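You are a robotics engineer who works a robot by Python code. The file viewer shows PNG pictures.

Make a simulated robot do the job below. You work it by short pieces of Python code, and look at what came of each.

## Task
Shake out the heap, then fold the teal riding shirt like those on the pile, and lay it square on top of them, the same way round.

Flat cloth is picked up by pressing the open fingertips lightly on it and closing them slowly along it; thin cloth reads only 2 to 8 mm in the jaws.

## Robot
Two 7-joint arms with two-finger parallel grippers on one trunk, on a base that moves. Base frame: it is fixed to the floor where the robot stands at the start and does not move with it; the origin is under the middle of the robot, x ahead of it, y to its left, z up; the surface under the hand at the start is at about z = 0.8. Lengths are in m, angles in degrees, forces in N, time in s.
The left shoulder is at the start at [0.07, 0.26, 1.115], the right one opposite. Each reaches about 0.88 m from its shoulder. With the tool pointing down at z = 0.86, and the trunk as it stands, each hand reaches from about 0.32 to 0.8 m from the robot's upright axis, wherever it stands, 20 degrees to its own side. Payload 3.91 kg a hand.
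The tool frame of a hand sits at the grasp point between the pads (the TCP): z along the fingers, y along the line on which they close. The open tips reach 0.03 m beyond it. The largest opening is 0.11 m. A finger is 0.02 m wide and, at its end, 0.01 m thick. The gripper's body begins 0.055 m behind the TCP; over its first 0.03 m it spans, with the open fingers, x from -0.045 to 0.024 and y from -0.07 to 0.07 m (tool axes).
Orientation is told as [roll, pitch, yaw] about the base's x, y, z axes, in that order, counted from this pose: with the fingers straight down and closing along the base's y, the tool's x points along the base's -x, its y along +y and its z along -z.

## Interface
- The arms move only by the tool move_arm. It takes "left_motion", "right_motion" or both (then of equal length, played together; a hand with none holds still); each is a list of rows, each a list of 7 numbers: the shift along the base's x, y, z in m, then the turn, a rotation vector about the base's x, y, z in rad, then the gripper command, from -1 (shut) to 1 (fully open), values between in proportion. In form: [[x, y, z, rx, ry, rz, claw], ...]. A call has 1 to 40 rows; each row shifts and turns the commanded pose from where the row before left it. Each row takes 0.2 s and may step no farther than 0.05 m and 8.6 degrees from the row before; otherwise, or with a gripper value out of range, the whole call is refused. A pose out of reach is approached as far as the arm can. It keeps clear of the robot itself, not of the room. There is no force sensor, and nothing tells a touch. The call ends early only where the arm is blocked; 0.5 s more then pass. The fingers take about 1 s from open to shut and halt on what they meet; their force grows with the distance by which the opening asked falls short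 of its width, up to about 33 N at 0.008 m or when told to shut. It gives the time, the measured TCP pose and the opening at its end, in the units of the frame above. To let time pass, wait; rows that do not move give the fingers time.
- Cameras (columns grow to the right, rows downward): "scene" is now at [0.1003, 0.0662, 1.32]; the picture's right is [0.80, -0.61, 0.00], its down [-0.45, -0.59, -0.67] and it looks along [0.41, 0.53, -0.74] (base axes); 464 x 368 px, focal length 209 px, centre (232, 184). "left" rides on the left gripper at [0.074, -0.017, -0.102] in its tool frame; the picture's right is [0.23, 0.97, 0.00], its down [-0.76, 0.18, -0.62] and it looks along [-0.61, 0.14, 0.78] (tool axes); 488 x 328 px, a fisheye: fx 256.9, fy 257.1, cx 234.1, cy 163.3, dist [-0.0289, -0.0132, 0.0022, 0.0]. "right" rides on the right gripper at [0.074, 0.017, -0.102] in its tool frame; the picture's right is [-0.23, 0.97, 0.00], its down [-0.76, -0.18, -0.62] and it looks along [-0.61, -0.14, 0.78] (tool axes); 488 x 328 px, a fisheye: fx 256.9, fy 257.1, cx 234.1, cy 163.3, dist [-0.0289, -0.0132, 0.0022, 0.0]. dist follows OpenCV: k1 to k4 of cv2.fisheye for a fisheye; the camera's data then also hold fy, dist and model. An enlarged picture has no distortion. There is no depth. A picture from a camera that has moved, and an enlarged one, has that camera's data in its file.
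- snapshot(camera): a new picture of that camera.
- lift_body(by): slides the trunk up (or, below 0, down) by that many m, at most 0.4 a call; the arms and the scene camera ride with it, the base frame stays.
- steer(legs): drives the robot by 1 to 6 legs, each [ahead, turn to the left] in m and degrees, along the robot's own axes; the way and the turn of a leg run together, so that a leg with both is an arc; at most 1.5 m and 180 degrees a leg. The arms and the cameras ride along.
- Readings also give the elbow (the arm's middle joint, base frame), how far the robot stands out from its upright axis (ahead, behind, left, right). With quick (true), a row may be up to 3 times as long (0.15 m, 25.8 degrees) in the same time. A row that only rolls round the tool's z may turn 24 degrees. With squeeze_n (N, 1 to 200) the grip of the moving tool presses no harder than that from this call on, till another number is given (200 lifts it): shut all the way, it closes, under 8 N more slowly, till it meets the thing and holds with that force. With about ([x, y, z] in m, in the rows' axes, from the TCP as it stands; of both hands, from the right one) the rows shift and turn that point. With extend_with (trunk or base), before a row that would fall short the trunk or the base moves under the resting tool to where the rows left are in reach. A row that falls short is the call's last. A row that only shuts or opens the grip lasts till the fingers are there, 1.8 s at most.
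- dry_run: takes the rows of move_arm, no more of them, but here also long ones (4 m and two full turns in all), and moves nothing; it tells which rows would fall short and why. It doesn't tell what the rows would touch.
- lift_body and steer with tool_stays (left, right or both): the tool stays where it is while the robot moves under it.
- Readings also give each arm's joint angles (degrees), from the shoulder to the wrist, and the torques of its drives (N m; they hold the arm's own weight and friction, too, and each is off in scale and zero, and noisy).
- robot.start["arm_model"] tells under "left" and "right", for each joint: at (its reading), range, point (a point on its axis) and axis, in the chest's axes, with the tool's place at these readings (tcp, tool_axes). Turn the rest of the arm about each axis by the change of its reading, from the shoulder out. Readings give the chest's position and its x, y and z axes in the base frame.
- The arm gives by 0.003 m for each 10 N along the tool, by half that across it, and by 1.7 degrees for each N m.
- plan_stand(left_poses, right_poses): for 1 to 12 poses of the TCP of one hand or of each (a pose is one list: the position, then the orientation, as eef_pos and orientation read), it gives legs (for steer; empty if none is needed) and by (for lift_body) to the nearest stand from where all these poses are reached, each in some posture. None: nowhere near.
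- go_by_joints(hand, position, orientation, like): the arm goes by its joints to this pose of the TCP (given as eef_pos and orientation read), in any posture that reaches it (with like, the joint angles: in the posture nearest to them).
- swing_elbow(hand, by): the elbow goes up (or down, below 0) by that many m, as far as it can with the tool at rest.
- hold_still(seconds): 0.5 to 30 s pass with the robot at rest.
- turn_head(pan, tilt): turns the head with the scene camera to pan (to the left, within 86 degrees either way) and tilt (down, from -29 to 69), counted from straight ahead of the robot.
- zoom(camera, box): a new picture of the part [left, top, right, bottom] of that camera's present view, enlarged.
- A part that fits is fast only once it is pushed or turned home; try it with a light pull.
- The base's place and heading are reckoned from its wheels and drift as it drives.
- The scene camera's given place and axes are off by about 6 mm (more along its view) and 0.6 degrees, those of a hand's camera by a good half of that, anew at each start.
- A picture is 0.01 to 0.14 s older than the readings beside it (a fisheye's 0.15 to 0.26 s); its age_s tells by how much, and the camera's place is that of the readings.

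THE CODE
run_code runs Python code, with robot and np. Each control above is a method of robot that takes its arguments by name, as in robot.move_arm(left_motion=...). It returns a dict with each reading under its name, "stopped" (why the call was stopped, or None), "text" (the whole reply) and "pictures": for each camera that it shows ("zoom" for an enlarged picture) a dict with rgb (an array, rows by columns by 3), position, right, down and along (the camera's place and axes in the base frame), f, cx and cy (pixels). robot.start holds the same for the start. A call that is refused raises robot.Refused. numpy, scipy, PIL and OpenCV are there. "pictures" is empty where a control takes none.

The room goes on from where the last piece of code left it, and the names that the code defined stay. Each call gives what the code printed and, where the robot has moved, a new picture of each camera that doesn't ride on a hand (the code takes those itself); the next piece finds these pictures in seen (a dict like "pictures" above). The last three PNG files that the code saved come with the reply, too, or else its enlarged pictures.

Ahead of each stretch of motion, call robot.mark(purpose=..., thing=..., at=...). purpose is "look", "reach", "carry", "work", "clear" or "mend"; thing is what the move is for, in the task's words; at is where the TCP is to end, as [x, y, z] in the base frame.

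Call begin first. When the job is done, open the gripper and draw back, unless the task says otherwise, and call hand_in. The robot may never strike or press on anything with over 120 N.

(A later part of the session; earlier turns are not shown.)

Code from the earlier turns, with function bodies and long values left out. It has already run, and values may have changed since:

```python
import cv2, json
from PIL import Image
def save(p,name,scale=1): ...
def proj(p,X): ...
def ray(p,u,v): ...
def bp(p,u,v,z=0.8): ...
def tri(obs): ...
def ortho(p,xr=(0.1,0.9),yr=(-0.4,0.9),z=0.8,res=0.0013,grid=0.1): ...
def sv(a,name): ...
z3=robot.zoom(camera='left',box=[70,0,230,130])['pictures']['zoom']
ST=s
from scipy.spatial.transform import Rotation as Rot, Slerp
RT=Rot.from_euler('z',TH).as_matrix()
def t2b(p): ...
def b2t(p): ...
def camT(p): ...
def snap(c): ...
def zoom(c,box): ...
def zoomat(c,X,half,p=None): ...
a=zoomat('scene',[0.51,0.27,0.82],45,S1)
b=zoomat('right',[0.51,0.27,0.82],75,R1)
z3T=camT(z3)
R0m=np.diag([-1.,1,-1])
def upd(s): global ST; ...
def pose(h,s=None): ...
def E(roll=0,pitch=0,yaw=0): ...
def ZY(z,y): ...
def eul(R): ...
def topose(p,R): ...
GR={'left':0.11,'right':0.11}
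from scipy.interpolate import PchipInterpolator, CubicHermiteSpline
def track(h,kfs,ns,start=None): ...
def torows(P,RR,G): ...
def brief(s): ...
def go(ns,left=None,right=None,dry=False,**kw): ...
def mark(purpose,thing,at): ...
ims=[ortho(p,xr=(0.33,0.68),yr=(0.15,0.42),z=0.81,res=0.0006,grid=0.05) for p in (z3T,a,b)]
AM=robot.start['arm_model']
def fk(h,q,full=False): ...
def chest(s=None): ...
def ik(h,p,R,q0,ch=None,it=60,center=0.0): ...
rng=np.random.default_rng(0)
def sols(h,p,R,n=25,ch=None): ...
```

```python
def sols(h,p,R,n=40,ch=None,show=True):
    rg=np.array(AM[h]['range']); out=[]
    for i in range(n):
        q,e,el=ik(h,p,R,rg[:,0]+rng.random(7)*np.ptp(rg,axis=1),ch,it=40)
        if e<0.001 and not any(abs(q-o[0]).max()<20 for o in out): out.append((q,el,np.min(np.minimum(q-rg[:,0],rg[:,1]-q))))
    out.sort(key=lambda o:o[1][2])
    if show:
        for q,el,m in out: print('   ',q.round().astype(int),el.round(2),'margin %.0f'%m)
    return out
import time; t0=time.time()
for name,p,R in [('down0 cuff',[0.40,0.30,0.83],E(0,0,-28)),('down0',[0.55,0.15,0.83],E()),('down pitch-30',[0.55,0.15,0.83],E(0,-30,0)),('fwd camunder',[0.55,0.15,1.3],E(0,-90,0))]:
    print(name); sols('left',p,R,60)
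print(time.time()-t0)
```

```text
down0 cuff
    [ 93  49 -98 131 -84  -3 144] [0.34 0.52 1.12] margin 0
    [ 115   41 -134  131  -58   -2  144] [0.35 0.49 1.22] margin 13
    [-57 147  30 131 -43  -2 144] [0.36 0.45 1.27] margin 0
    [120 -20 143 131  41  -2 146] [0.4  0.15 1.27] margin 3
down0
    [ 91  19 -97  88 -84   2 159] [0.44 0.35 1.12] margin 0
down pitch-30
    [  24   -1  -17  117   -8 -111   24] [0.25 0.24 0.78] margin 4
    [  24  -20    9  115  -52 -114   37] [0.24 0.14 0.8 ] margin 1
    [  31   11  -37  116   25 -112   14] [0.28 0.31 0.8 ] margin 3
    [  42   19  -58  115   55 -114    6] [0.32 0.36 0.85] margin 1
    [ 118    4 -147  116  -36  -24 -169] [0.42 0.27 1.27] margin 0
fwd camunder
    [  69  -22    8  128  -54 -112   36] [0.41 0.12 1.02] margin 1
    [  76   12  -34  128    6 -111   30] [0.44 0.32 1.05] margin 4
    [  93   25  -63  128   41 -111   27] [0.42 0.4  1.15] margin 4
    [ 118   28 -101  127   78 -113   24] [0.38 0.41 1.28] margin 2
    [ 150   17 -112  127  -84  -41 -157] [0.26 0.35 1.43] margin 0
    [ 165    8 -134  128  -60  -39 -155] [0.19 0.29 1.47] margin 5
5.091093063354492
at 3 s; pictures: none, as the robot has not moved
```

```python
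def ZX(z,x):
    z=np.asarray(z,float); z=z/np.linalg.norm(z); x=np.asarray(x,float); x=x-z*(x@z); x/=np.linalg.norm(x)
    return np.stack([x,np.cross(z,x),z],1)
def mid(Ra,Rb,f): return Slerp([0,1],Rot.from_matrix([Ra,Rb]))(f).as_matrix()
Rready=ZX([0.53,0.85,0],[0,0,1])
Lk=[([0.395,0.325,0.97],E(0,0,-22),0.085),([0.398,0.304,0.895],E(0,0,-28),0.08)]
Rk=[([0.35,-0.08,1.14],mid(E(),Rready,0.42),0.09),([0.37,-0.14,1.14],mid(E(),Rready,0.6),0.08)]
s=go([7,3],left=Lk,right=Rk,dry=True)
```

```text
left rows 10 max step 0.041 max turn 3.2
right rows 10 max step 0.025 max turn 8.4
every row is in reach
at 3 s; pictures: scene
```

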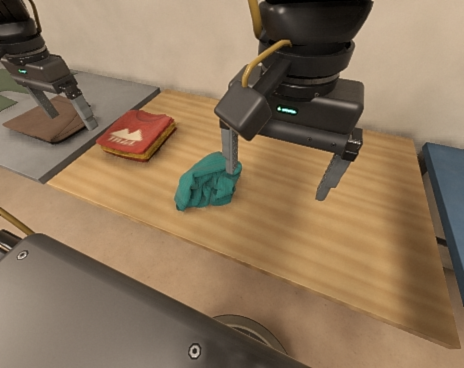

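```python
mark('reach','cuff of the teal riding shirt',[0.398,0.304,0.832])
s=go([7,3],left=Lk,right=Rk)
L2=snap('left');S2=snap('scene');R2=snap('right')
save(L2,'a.png',2)
c=zoomat('left',[0.40,0.305,0.81],110,L2); save(c,'b.png',2)
d=zoomat('scene',[0.42,0.3,0.85],50,S2); save(d,'c.png',2)
```

```text
t=6.2 stopped=None
 left p=[0.398  0.3038 0.8954] e=[  0.    0.2 -28.1] w=0.0801 q=[-49 142  38 134 -52   8 146] elb=[0.32 0.48 1.3 ]
 right p=[ 0.3697 -0.14    1.1404] e=[ 42.   48.5 -41.4] w=0.0801 q=[ 109   62  -76  136  -37   28 -102] elb=[ 0.26 -0.58  1.19]
 chest [0.    0.    1.115] base [0.0016, -0.0004, 17.6]
at 6 s; pictures: scene, a.png, b.png, c.png
```

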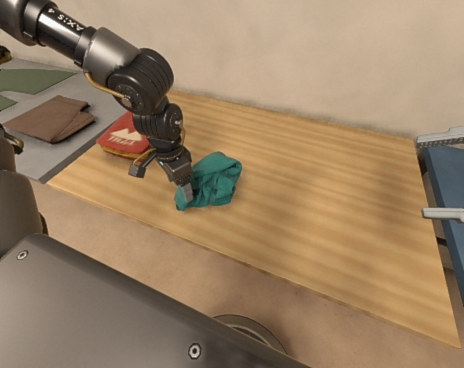

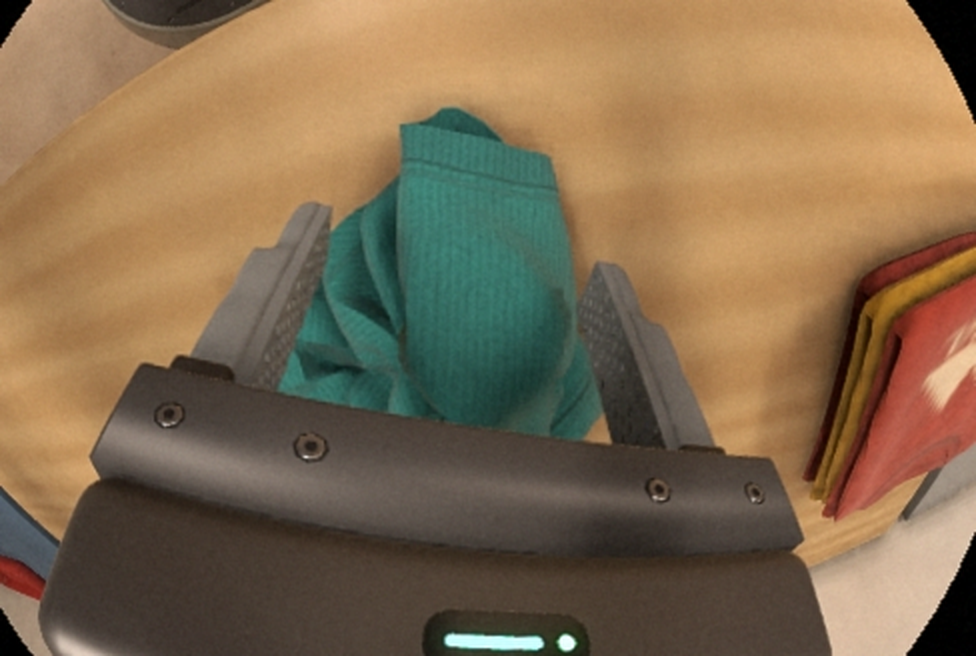

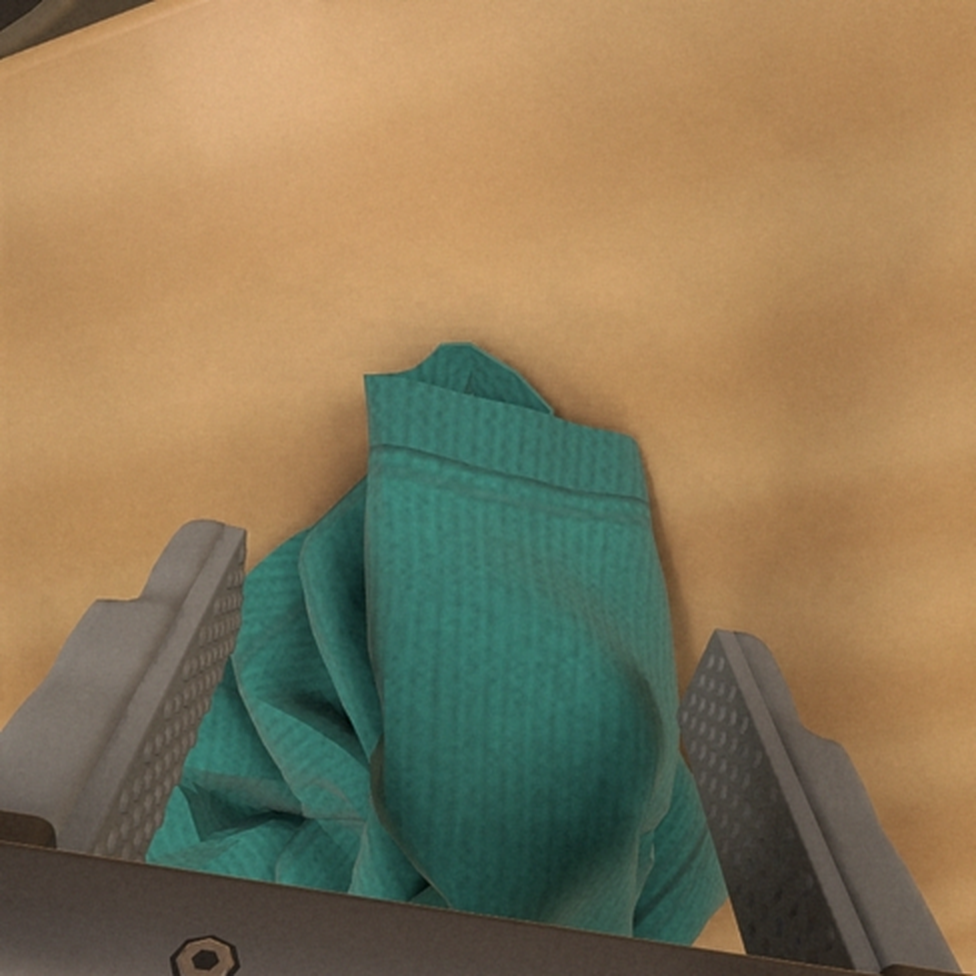

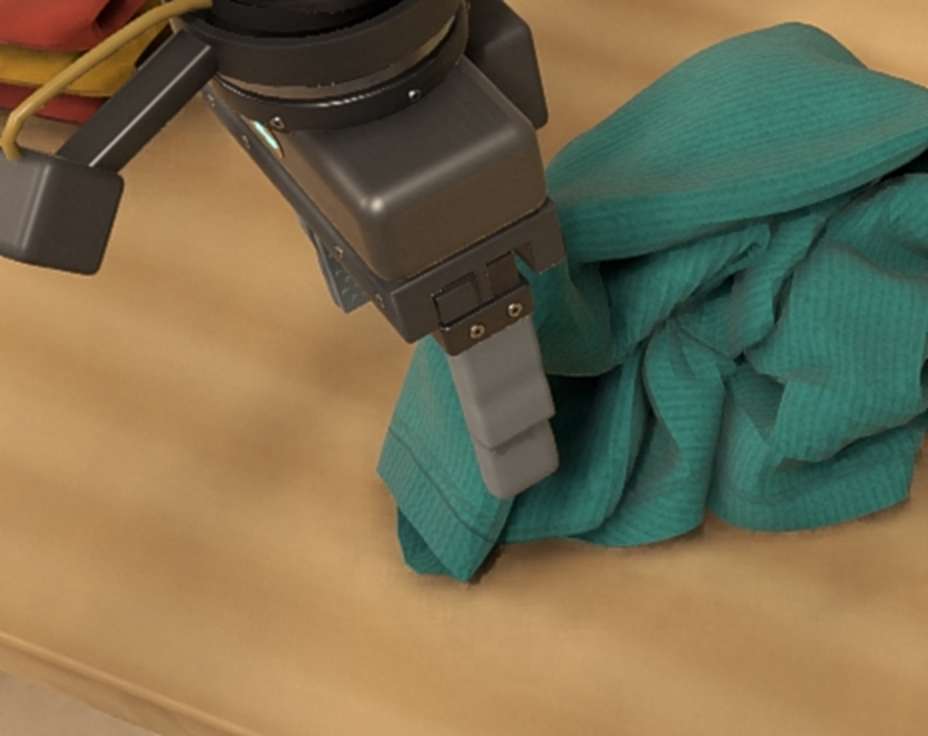

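```python
def T2(*obs):
    X,e=tri([(p,u/2,v/2) for p,u,v in obs]); print(X.round(4),e); return X
T2((c,648,500),(z3T,767,168)); T2((c,368,447),(z3T,525,27))
T2((c,648,500),(b,555,292)); T2((c,368,447),(b,421,257)); T2((c,365,375),(b,425,220)); T2((c,455,344),(b,475,203))
T2((c,648,500),(d,389,427)); T2((c,365,375),(d,468,582))
# fingertips as seen
def tips(h,s=None,w=None):
    p,R=pose(h,s); w=w if w is not None else (s or ST)[h+'_grip_width']
    return np.array([p+R@np.array([sx*0.01,sy*(w/2+o),0.03]) for sy in (1,-1) for sx,o in ((1,0),(-1,0),(-1,0.01),(1,0.01))])
def draw(p,pts,name,scale=2,col=(255,0,0)):
    im=np.ascontiguousarray(np.array(Image.fromarray(p['rgb']).resize((p['rgb'].shape[1]*scale,p['rgb'].shape[0]*scale),Image.LANCZOS)))
    for X in pts:
        u,v=proj(p,X)*scale
        if abs(u)<5000 and abs(v)<5000: cv2.circle(im,(int(u),int(v)),3,col,-1)
    sv(im,name)
tp=tips('left'); land=tp.copy(); land[:,2]=0.80
draw(c,list(tp)+list(land),'a.png'); draw(d,list(tp)+list(land),'b.png')
```

```text
[0.4128 0.3373 0.8063] [array([-4. ,  3.3]), array([ 3.3, -2.7])]
[0.3822 0.2821 0.8121] [array([-2.1,  1.3]), array([ 1.9, -0.7])]
[0.4036 0.3381 0.8188] [array([-1.5, -5. ]), array([0.4, 2.9])]
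[0.3783 0.2846 0.818 ] [array([-1.1, -4.4]), array([-0.1,  2.6])]
[0.3668 0.2875 0.811 ] [array([-0.8, -3.7]), array([-0.2,  2.2])]
[0.3661 0.3066 0.8083] [array([-0.8, -4.8]), array([-0.4,  2.7])]
[0.4157 0.3391 0.8036] [array([-0. ,  5.6]), array([-2.3,  3.2])]
[0.3729 0.2846 0.8033] [array([-0.2,  7.5]), array([-3.4,  3.6])]
at 6 s; pictures: a.png, b.png
```

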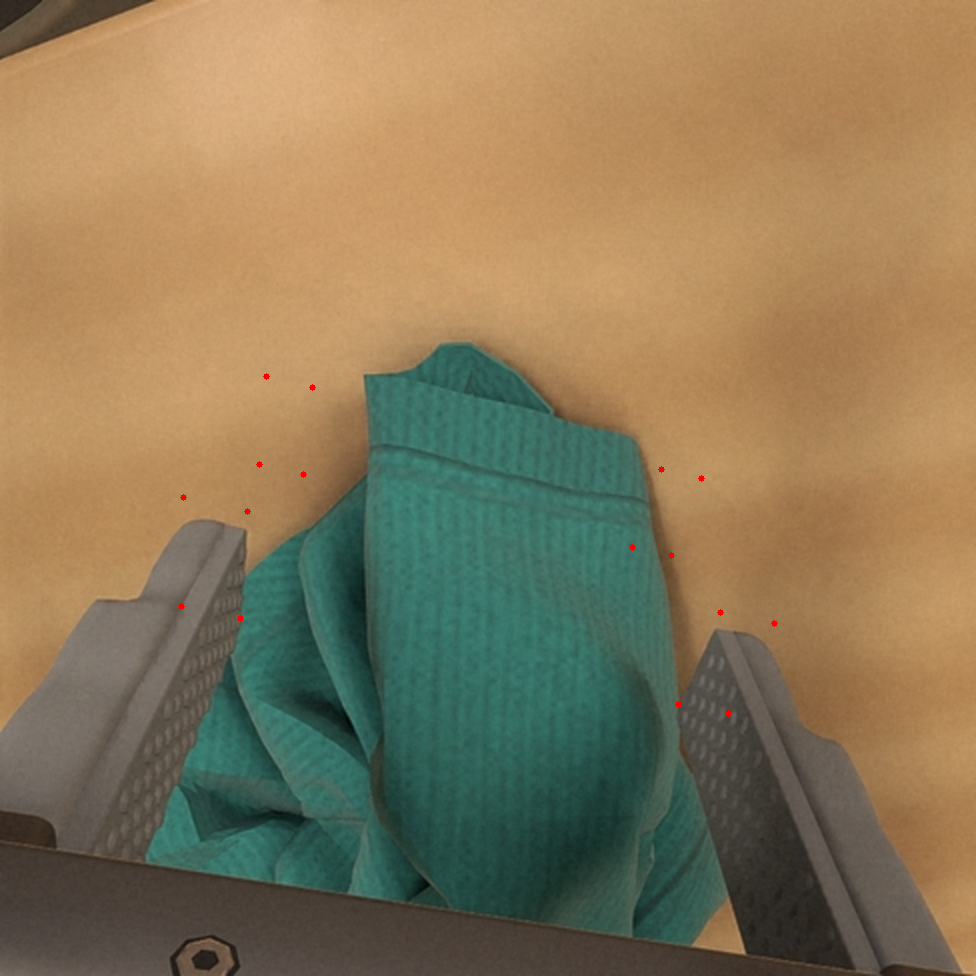

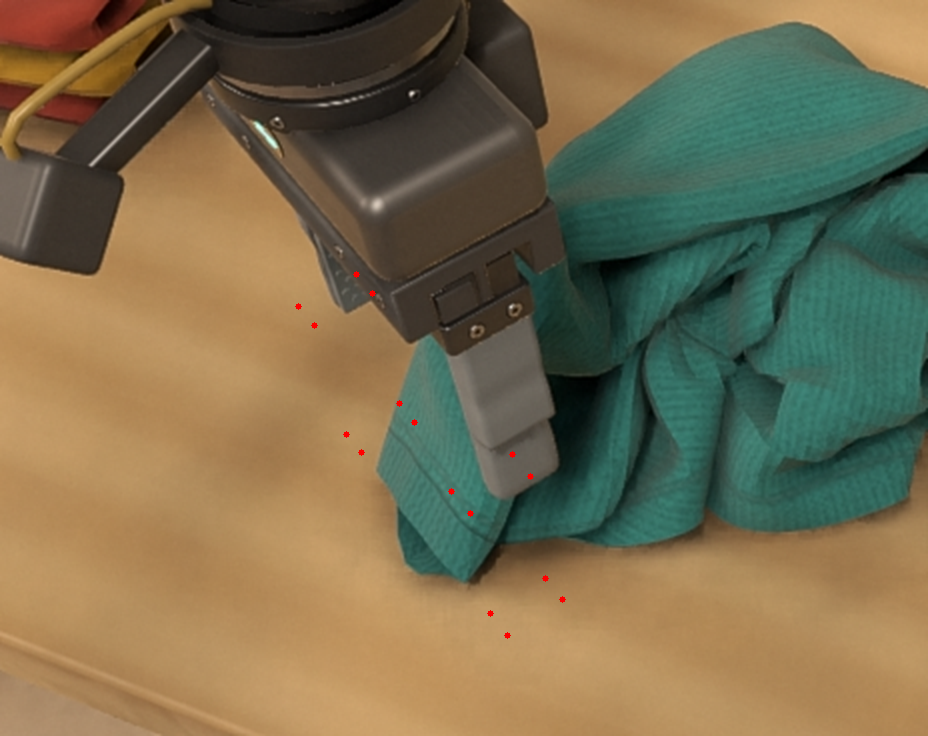

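```python
CAL=[]  # (raw scene picture, 3D point, pixel)
p_,R_=pose('left'); CAL.append((d,p_+R_@np.array([0,-0.049,0.03]),(531/2,485/2)))
s=go([3],left=[([0.402,0.306,0.832],None,0.08)])
print(s['left_joint torques'])
s=go([5],left=[(None,None,0.0)])
print(s['left_joint torques'])
L3=snap('left'); save(zoomat('left',[0.40,0.305,0.81],110,L3),'a.png',2)
```

```text
t=7.1 stopped=None
 left p=[0.4026 0.3061 0.8312] e=[  0.    0.2 -28. ] w=0.0801 q=[-59 143  36 130 -49  -1 143] elb=[0.35 0.47 1.25]
 right p=[ 0.37   -0.1402  1.1402] e=[ 41.9  48.5 -41.4] w=0.0801 q=[ 109   62  -76  136  -37   28 -102] elb=[ 0.26 -0.58  1.19]
 chest [ 0.    -0.     1.115] base [0.0016, -0.0004, 17.6]
[18.53, 2.13, 5.56, -0.69, 0.08, -0.1, -0.15]
t=14.9 stopped=None
 left p=[0.4024 0.3056 0.8315] e=[  0.    0.2 -28. ] w=0.0078 q=[-59 143  36 131 -49  -1 143] elb=[0.35 0.47 1.25]
 right p=[ 0.3698 -0.1402  1.1402] e=[ 42.   48.5 -41.4] w=0.0801 q=[ 109   62  -76  136  -37   28 -102] elb=[ 0.26 -0.58  1.19]
 chest [ 0.    -0.     1.115] base [0.0016, -0.0004, 17.6]
[17.69, 3.11, 5.67, -0.48, 0.09, 0.0, -0.06]
at 15 s; pictures: scene, a.png
```

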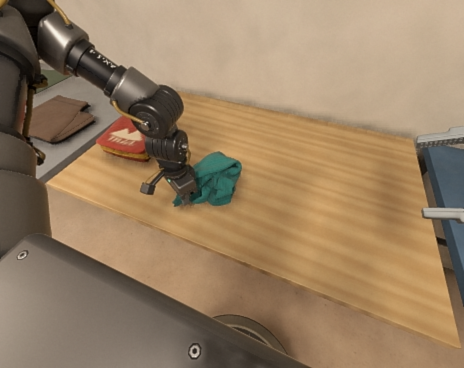

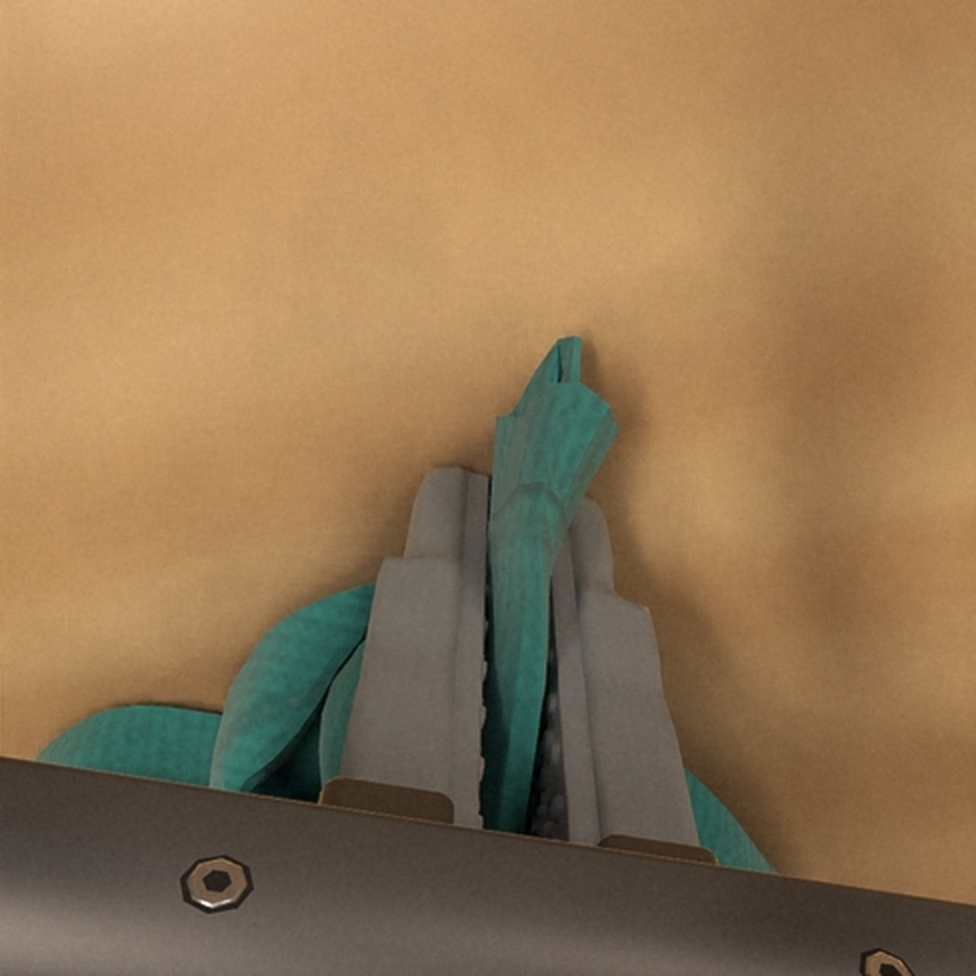

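```python
RLh=ZX([0.65,-0.76,-0.1],[0,0,1])
sols('left',[0.53,0.13,1.55],RLh,60)
Rc=pose('left')[1]
Lk=[([0.45,0.28,1.05],mid(Rc,RLh,0.22)),([0.52,0.17,1.40],mid(Rc,RLh,0.75)),([0.53,0.13,1.55],RLh)]
Rk=[([0.36,-0.17,1.14],mid(E(),Rready,0.75)),([0.38,-0.17,1.16],Rready),(None,)]
s=go([6,10,5],left=Lk,right=Rk,dry=True)
```

```text
[127  21 -31  65 -84  -7 -80] [0.34 0.38 1.35] margin 0
    [136  30 -60  72 -64  11 -68] [0.3  0.43 1.37] margin 20
    [152  35 -98  79 -34  24 -50] [0.23 0.45 1.4 ] margin 18
    [-26 146  77  79 -30  25 -47] [0.22 0.45 1.41] margin 1
    [ 162   32 -121   80  -13   28  -37] [0.19 0.44 1.43] margin 8
    [169  -6 147  66  80  -2  19] [0.17 0.24 1.48] margin 0
left rows 21 max step 0.044 max turn 8.7
right rows 21 max step 0.007 max turn 3.5
left hand would fall short: row 10, 11, 12, 13, 14, 15, 16, 17, 18, 19, 20, 21 (row 10: joint 5, 7 at its end (1 is at the shoulder); short by 0.026 m and 6.0 degrees; another posture of the arm reaches the last pose; with extend_with the robot looks for a place from which the rows are in reach)
right hand would fall short: row 7, 8, 9, 10, 11, 12, 13, 14, 15, 16, 17, 18, 19, 20, 21 (row 7: joint 4 at its end (1 is at the shoulder); short by 0.0 m and 4.0 degrees; the last pose is in reach with the trunk moved by -0.15 m; with extend_with the robot looks for a place from which the rows are in reach)
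at 15 s; pictures: scene
```

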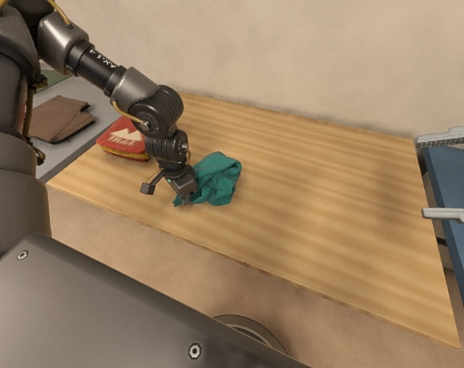

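```python
def O(az,el,roll=0):
    a_,e_=np.radians([az,el]); z=np.array([np.cos(e_)*np.cos(a_),np.cos(e_)*np.sin(a_),np.sin(e_)]); x=np.array([-np.sin(e_)*np.cos(a_),-np.sin(e_)*np.sin(a_),np.cos(e_)])
    return ZX(z,x)@Rot.from_euler('z',roll,degrees=True).as_matrix()
print(eul(O(-50,-90,-202)), eul(O(-50,-90,202)))
Rready=O(65,-5)
Lk=[([0.45,0.28,1.02],O(-50,-80,-150)),([0.51,0.22,1.25],O(-50,-50,-90)),([0.54,0.16,1.45],O(-50,-22,-35)),([0.55,0.14,1.55],O(-50,-10,0))]
Rc=pose('right')[1]
Rk=[([0.42,-0.16,1.14],mid(Rc,Rready,0.4)),([0.47,-0.15,1.15],mid(Rc,Rready,0.8)),([0.48,-0.14,1.16],Rready),(None,)]
s=go([7,8,8,5],left=Lk,right=Rk,dry=True)
```

```text
[-3.18055468e-15  0.00000000e+00 -2.80000000e+01] [  0.   0. -72.]
left rows 28 max step 0.033 max turn 8.3
right rows 28 max step 0.009 max turn 2.8
left hand would fall short: row 26, 27 (row 26: joint 2 at its end (1 is at the shoulder); short by 0.011 m and 3.0 degrees; another posture of the arm reaches the last pose; with extend_with the robot looks for a place from which the rows are in reach)
at 15 s; pictures: scene
```

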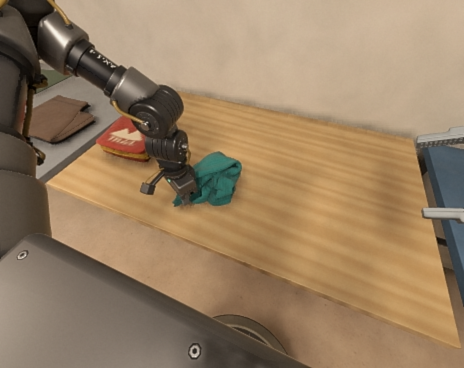

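```python
q0=np.array(ST['left_joint angles'])
qb,e,el=ik('left',[0.55,0.14,1.55],O(-50,-10,0),[140,30,-70,75,-55,15,-62]); print(qb.round(),e,el)
for pa,Ra in [([0.47,0.24,1.05],O(-50,-80,-150)),([0.50,0.18,1.15],O(-50,-65,-110))]:
    qa=q0
    P,RR,G=track('left',[(pa,Ra)],[10])
    for p_,R_ in zip(P,RR): qa,e,el=ik('left',p_,R_,qa)
    print(qa.round(),e)
    for f in np.linspace(0,1,9):
        print('  ',(fk('left',qa+(qb-qa)*f)[0]+[0,0,1.115]).round(2))
```

```text
[142.  29. -75.  64. -59.  24. -70.] 4.022889284756805e-08 [0.27456316 0.4198659  1.39152847]
[-34. 147.  46. 120. -51.  30.  93.] 9.425844148812523e-09
   [0.47 0.24 1.05]
   [0.5  0.37 1.16]
   [0.48 0.49 1.21]
   [0.48 0.56 1.21]
   [0.52 0.56 1.21]
   [0.58 0.5  1.25]
   [0.62 0.38 1.33]
   [0.61 0.26 1.44]
   [0.55 0.14 1.55]
[-30. 147.  55. 112. -47.  33.  57.] 3.7696982030674727e-08
   [0.5  0.18 1.15]
   [0.51 0.34 1.26]
   [0.48 0.49 1.31]
   [0.47 0.57 1.29]
   [0.51 0.58 1.27]
   [0.57 0.52 1.29]
   [0.62 0.4  1.36]
   [0.61 0.26 1.46]
   [0.55 0.14 1.55]
at 15 s; pictures: none, as the robot has not moved
```

```python
Lk=[([0.45,0.28,1.02],O(-50,-80,-150)),([0.50,0.23,1.25],O(-52,-50,-90)),([0.52,0.18,1.45],O(-55,-22,-35)),([0.52,0.16,1.56],O(-55,-5,0))]
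s=go([7,8,8,5],left=Lk,right=Rk,dry=True)
if 'every row' in s['text']:
    mark('work','lift the heap by its cuff to shake it out',[0.52,0.16,1.56])
    s=go([7,8,8,5],left=Lk,right=Rk)
    upd(robot.turn_head(pan=15,tilt=18))
    S=snap('scene'); save(S,'a.png',2)
    save(snap('right'),'b.png',2)
```

```text
left rows 28 max step 0.033 max turn 8.5
right rows 28 max step 0.009 max turn 2.8
every row is in reach
t=21.0 stopped=None
 left p=[0.5201 0.1598 1.56  ] e=[  1.6  85.  126.8] w=0.0072 q=[-18 145  58  78  -7  36 -37] elb=[0.18 0.46 1.42]
 right p=[ 0.4799 -0.1404  1.1604] e=[  -2.6   84.7 -117.6] w=0.0801 q=[ 94  64 -78 133 -16  -2 -77] elb=[ 0.26 -0.59  1.14]
 chest [0.    0.    1.115] base [0.0016, -0.0004, 17.6]
at 23 s; pictures: scene, a.png, b.png
```

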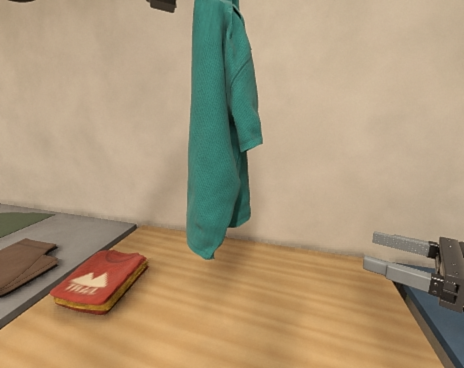

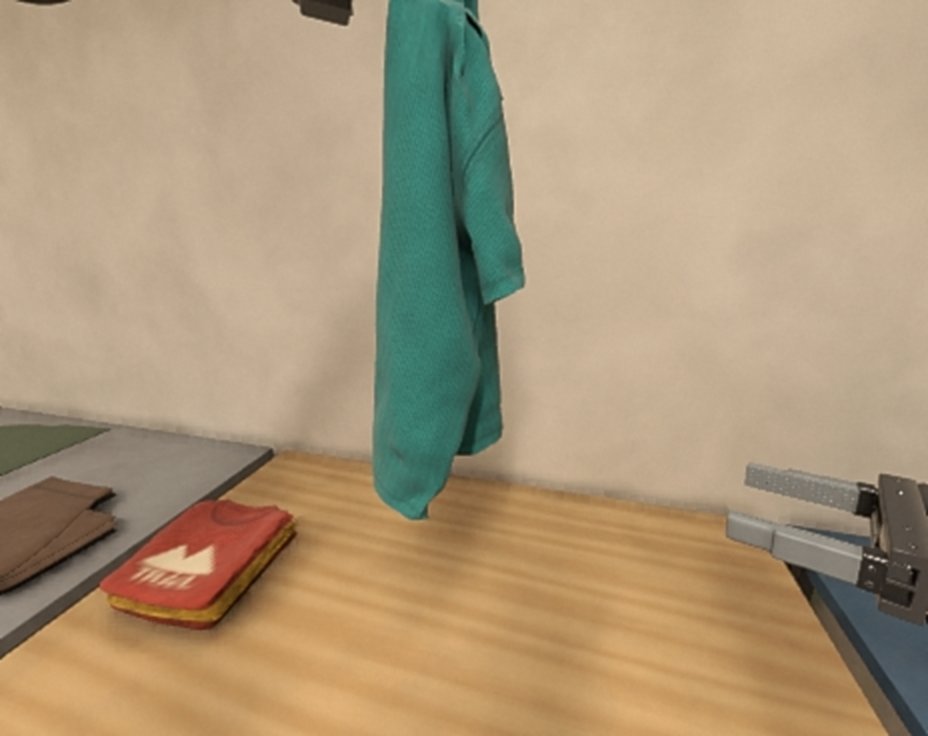

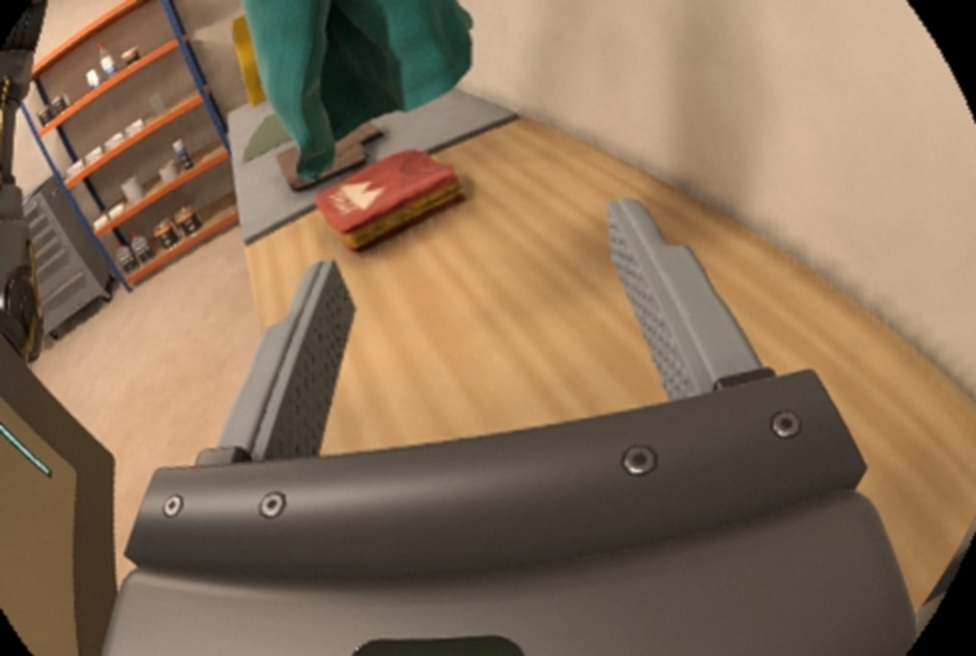

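```python
S4=S
upd(robot.turn_head(pan=15,tilt=3))
S=snap('scene')
za=zoom('scene',[160,30,310,190]); zb=zoom('scene',[160,170,310,330]); save(za,'a.png',2); save(zb,'b.png',2)
print(za['rgb'].shape)
save(snap('left'),'c.png',2)
```

```text
(368, 464, 3)
at 25 s; pictures: scene, a.png, b.png, c.png
```

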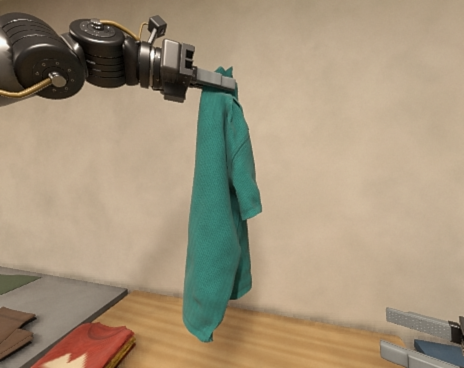

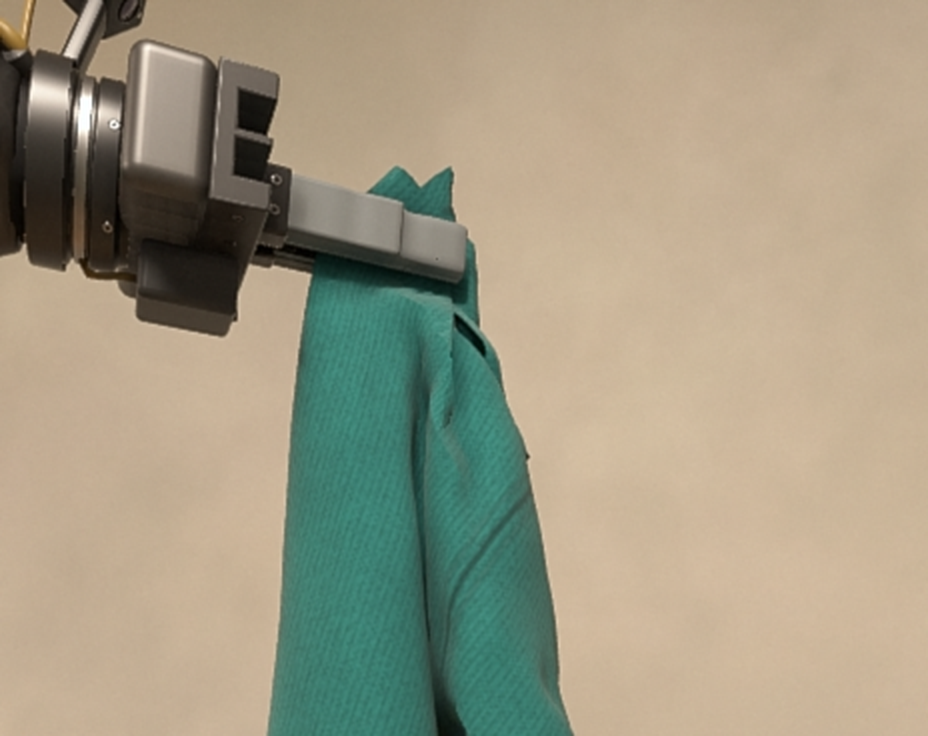

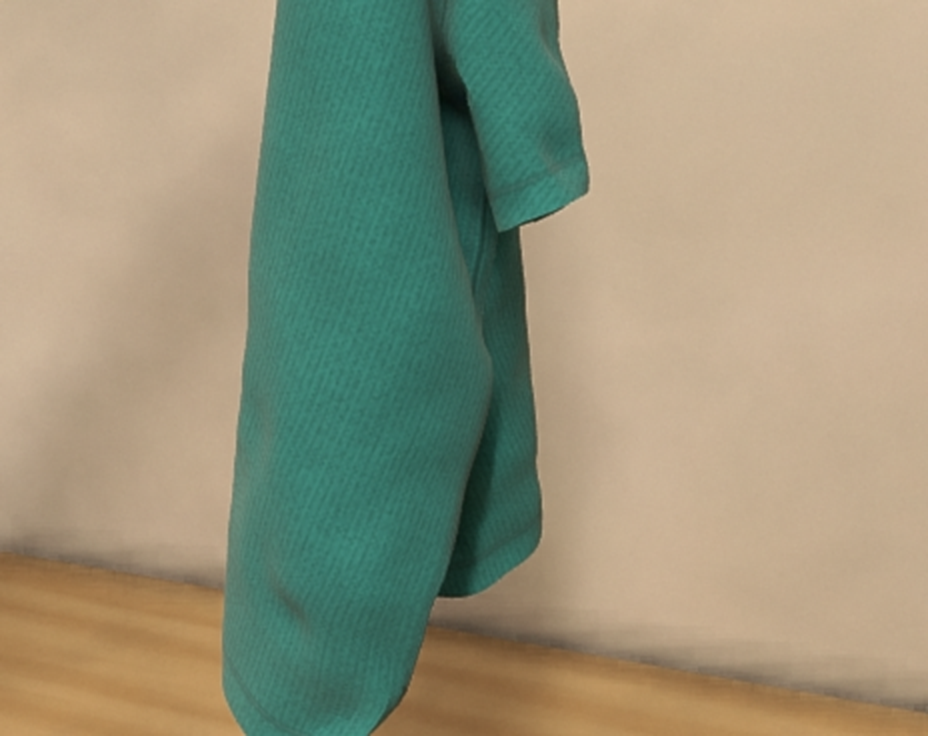

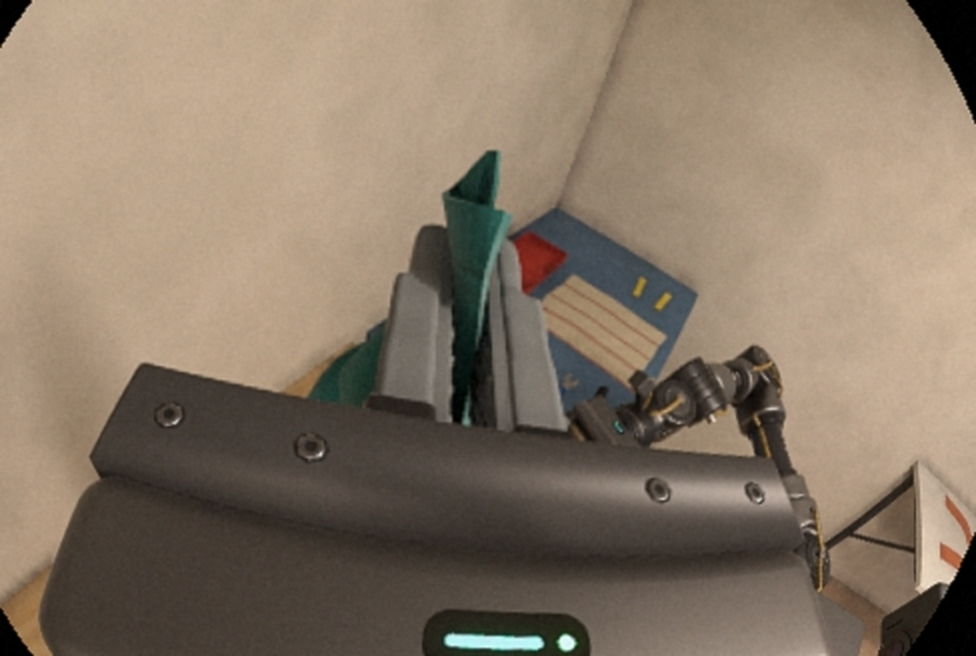

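```python
S5=S
za=zoom('scene',[190,60,270,124]); zb=zoom('scene',[200,110,300,230]); zc=zoom('scene',[165,255,275,350]); save(za,'a.png',2); save(zb,'b.png',2); save(zc,'c.png',2)
```

```text
at 25 s; pictures: a.png, b.png, c.png
```

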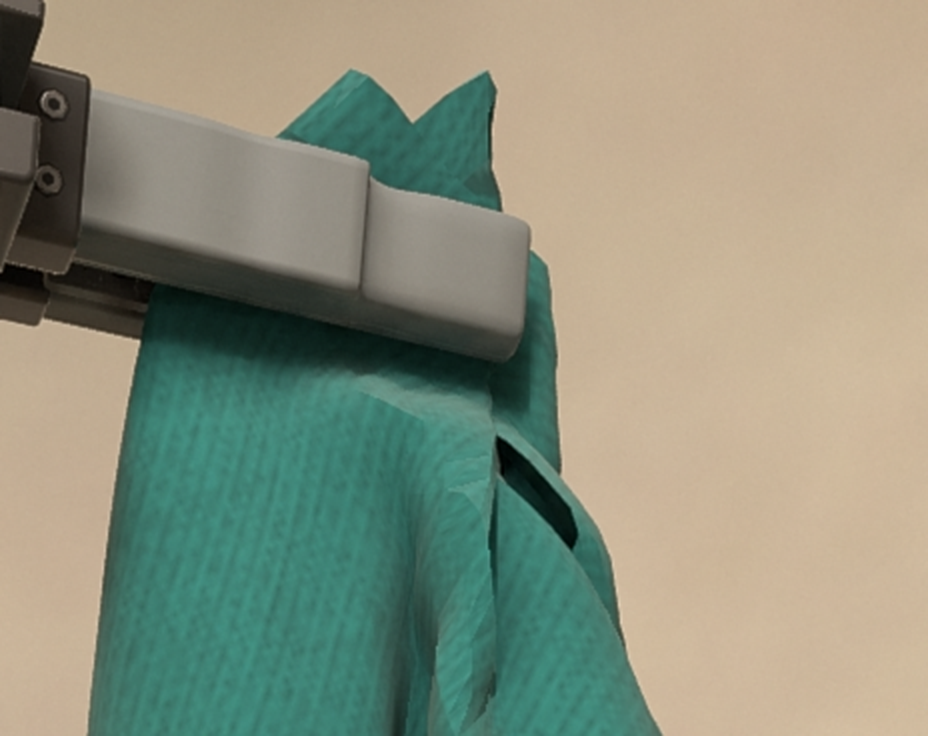

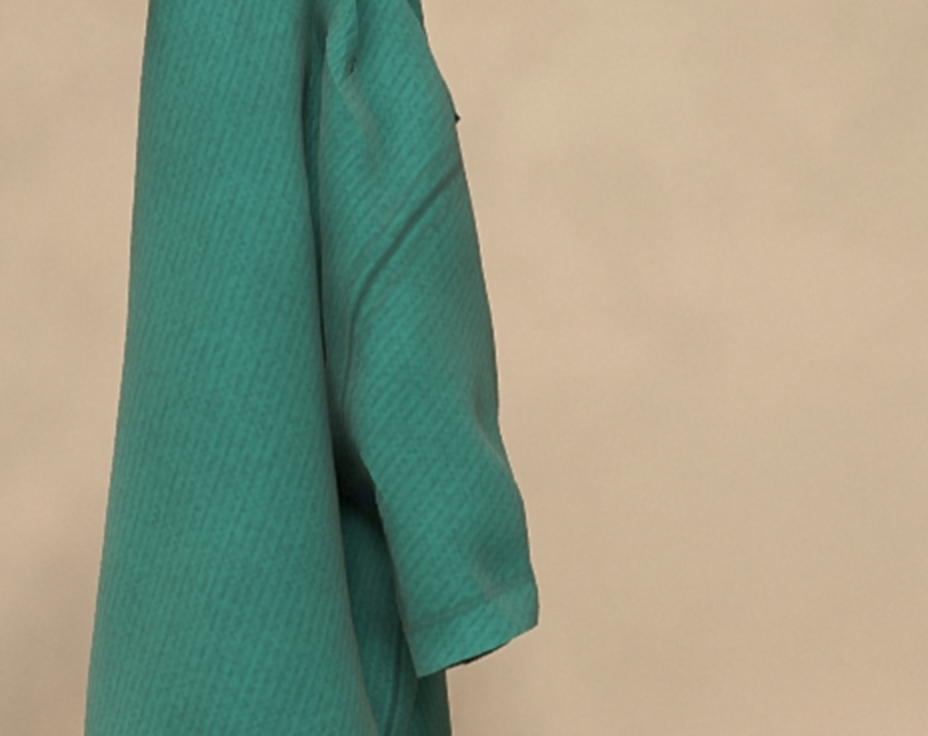

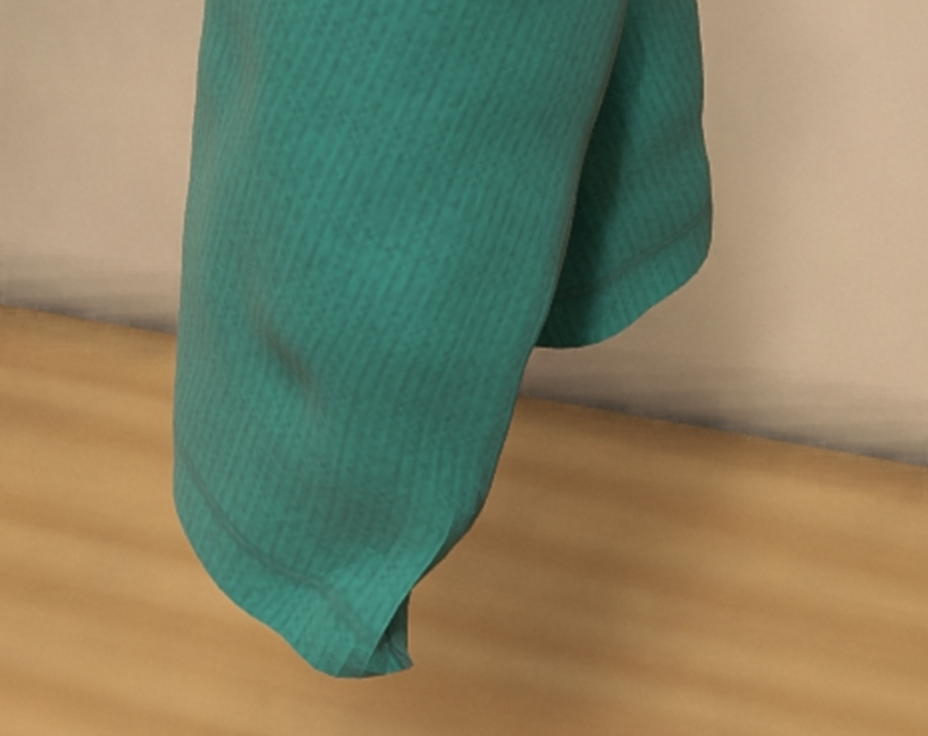

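```python
zl=zoom('left',[130,50,330,230]); save(zl,'a.png',2)
zr=zoom('right',[100,0,260,110]); save(zr,'b.png',2)
```

```text
at 25 s; pictures: a.png, b.png
```

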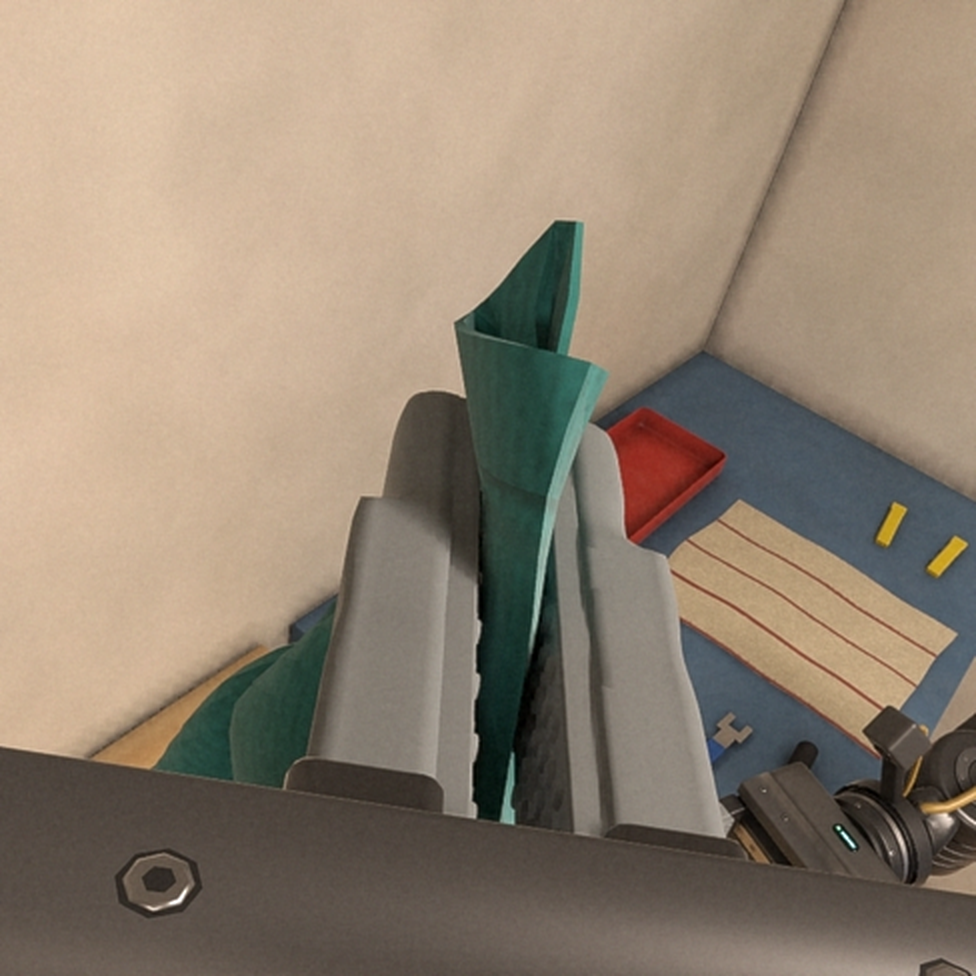

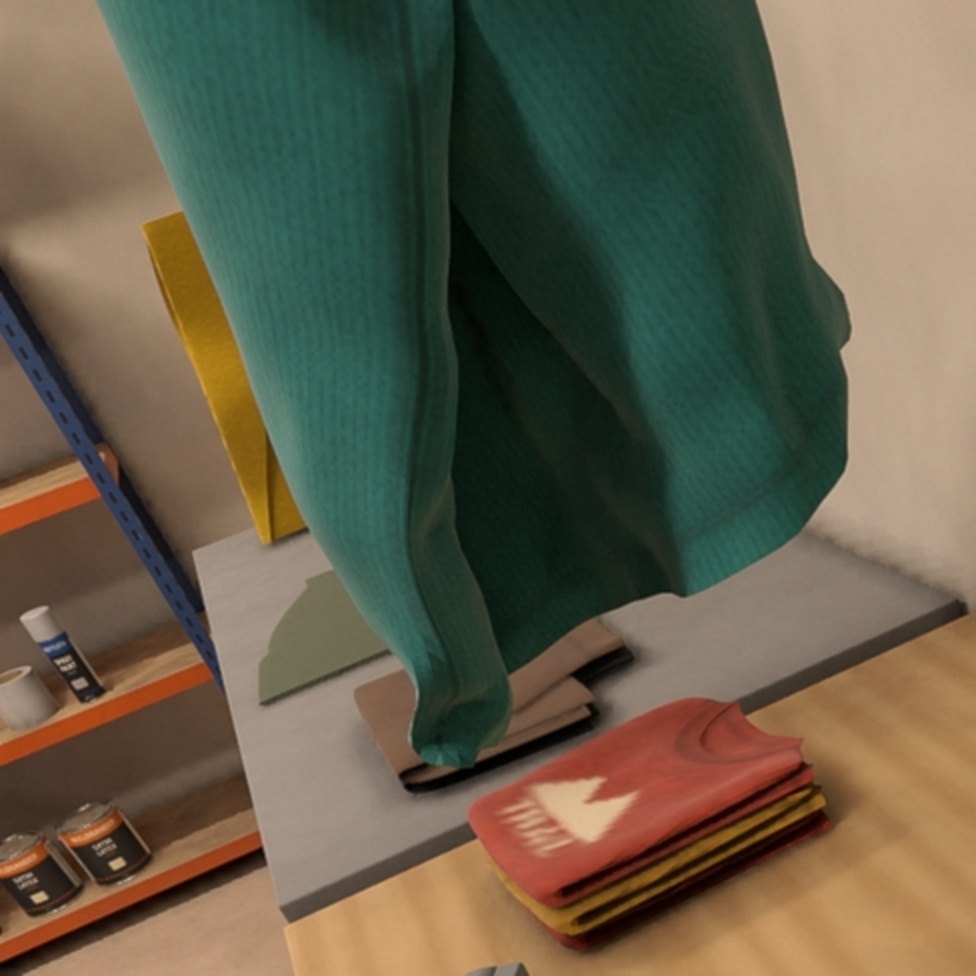

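```python
Lk=[([0.50,0.15,1.56],O(-92,-5,0))]
Rk=[([0.50,-0.06,1.42],O(85,5,0),0.06)]
s=go([8],left=Lk,right=Rk,dry=True)
if 'every row' in s['text']:
    mark('reach','shoulder of the teal riding shirt',[0.52,0.08,1.42])
    s=go([8],left=Lk,right=Rk)
    S6=snap('scene'); R6=snap('right')
    za=zoom('scene',[170,50,350,200]); save(za,'a.png',2)
    save(R6,'b.png',2)
    zr=zoom('right',[130,0,370,200]); save(zr,'c.png',2)
```

```text
left rows 8 max step 0.004 max turn 4.7
right rows 8 max step 0.045 max turn 2.8
left hand would fall short: row 8 (row 8: joint 2 at its end (1 is at the shoulder); short by 0.001 m and 4.0 degrees; another posture of the arm reaches the last pose; with extend_with the robot looks for a place from which the rows are in reach)
at 25 s; pictures: scene
```

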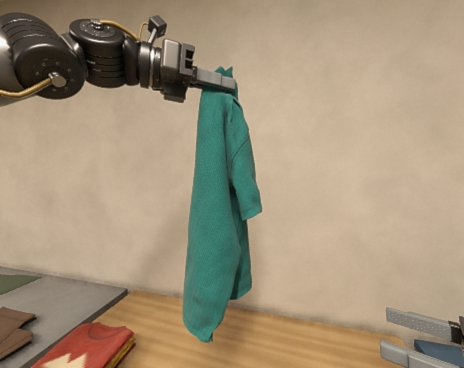

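```python
Lk=[([0.47,0.16,1.56],O(-90,-5,0))]
Rk=[([0.48,-0.05,1.42],O(85,5,0),0.06)]
s=go([8],left=Lk,right=Rk,dry=True)
if 'every row' in s['text']:
    mark('reach','shoulder of the teal riding shirt',[0.49,0.10,1.42])
    s=go([8],left=Lk,right=Rk)
    S6=snap('scene'); R6=snap('right')
    za=zoom('scene',[150,30,350,200]); save(za,'a.png',2)
    save(R6,'b.png',2)
    zr=zoom('right',[130,0,370,200]); save(zr,'c.png',2)
```

```text
left rows 8 max step 0.008 max turn 4.4
right rows 8 max step 0.045 max turn 2.8
every row is in reach
t=26.8 stopped=None
 left p=[0.4702 0.1608 1.56  ] e=[-3.8 84.7 86.2] w=0.0069 q=[-37 144  80  63  13  67 -33] elb=[0.27 0.46 1.37]
 right p=[ 0.4799 -0.0496  1.4198] e=[-179.3   84.9   85.6] w=0.0600 q=[113  40 -67 101 -18  23 -61] elb=[ 0.35 -0.48  1.25]
 chest [0.    0.    1.114] base [0.0016, -0.0004, 17.6]
at 27 s; pictures: scene, a.png, b.png, c.png
```

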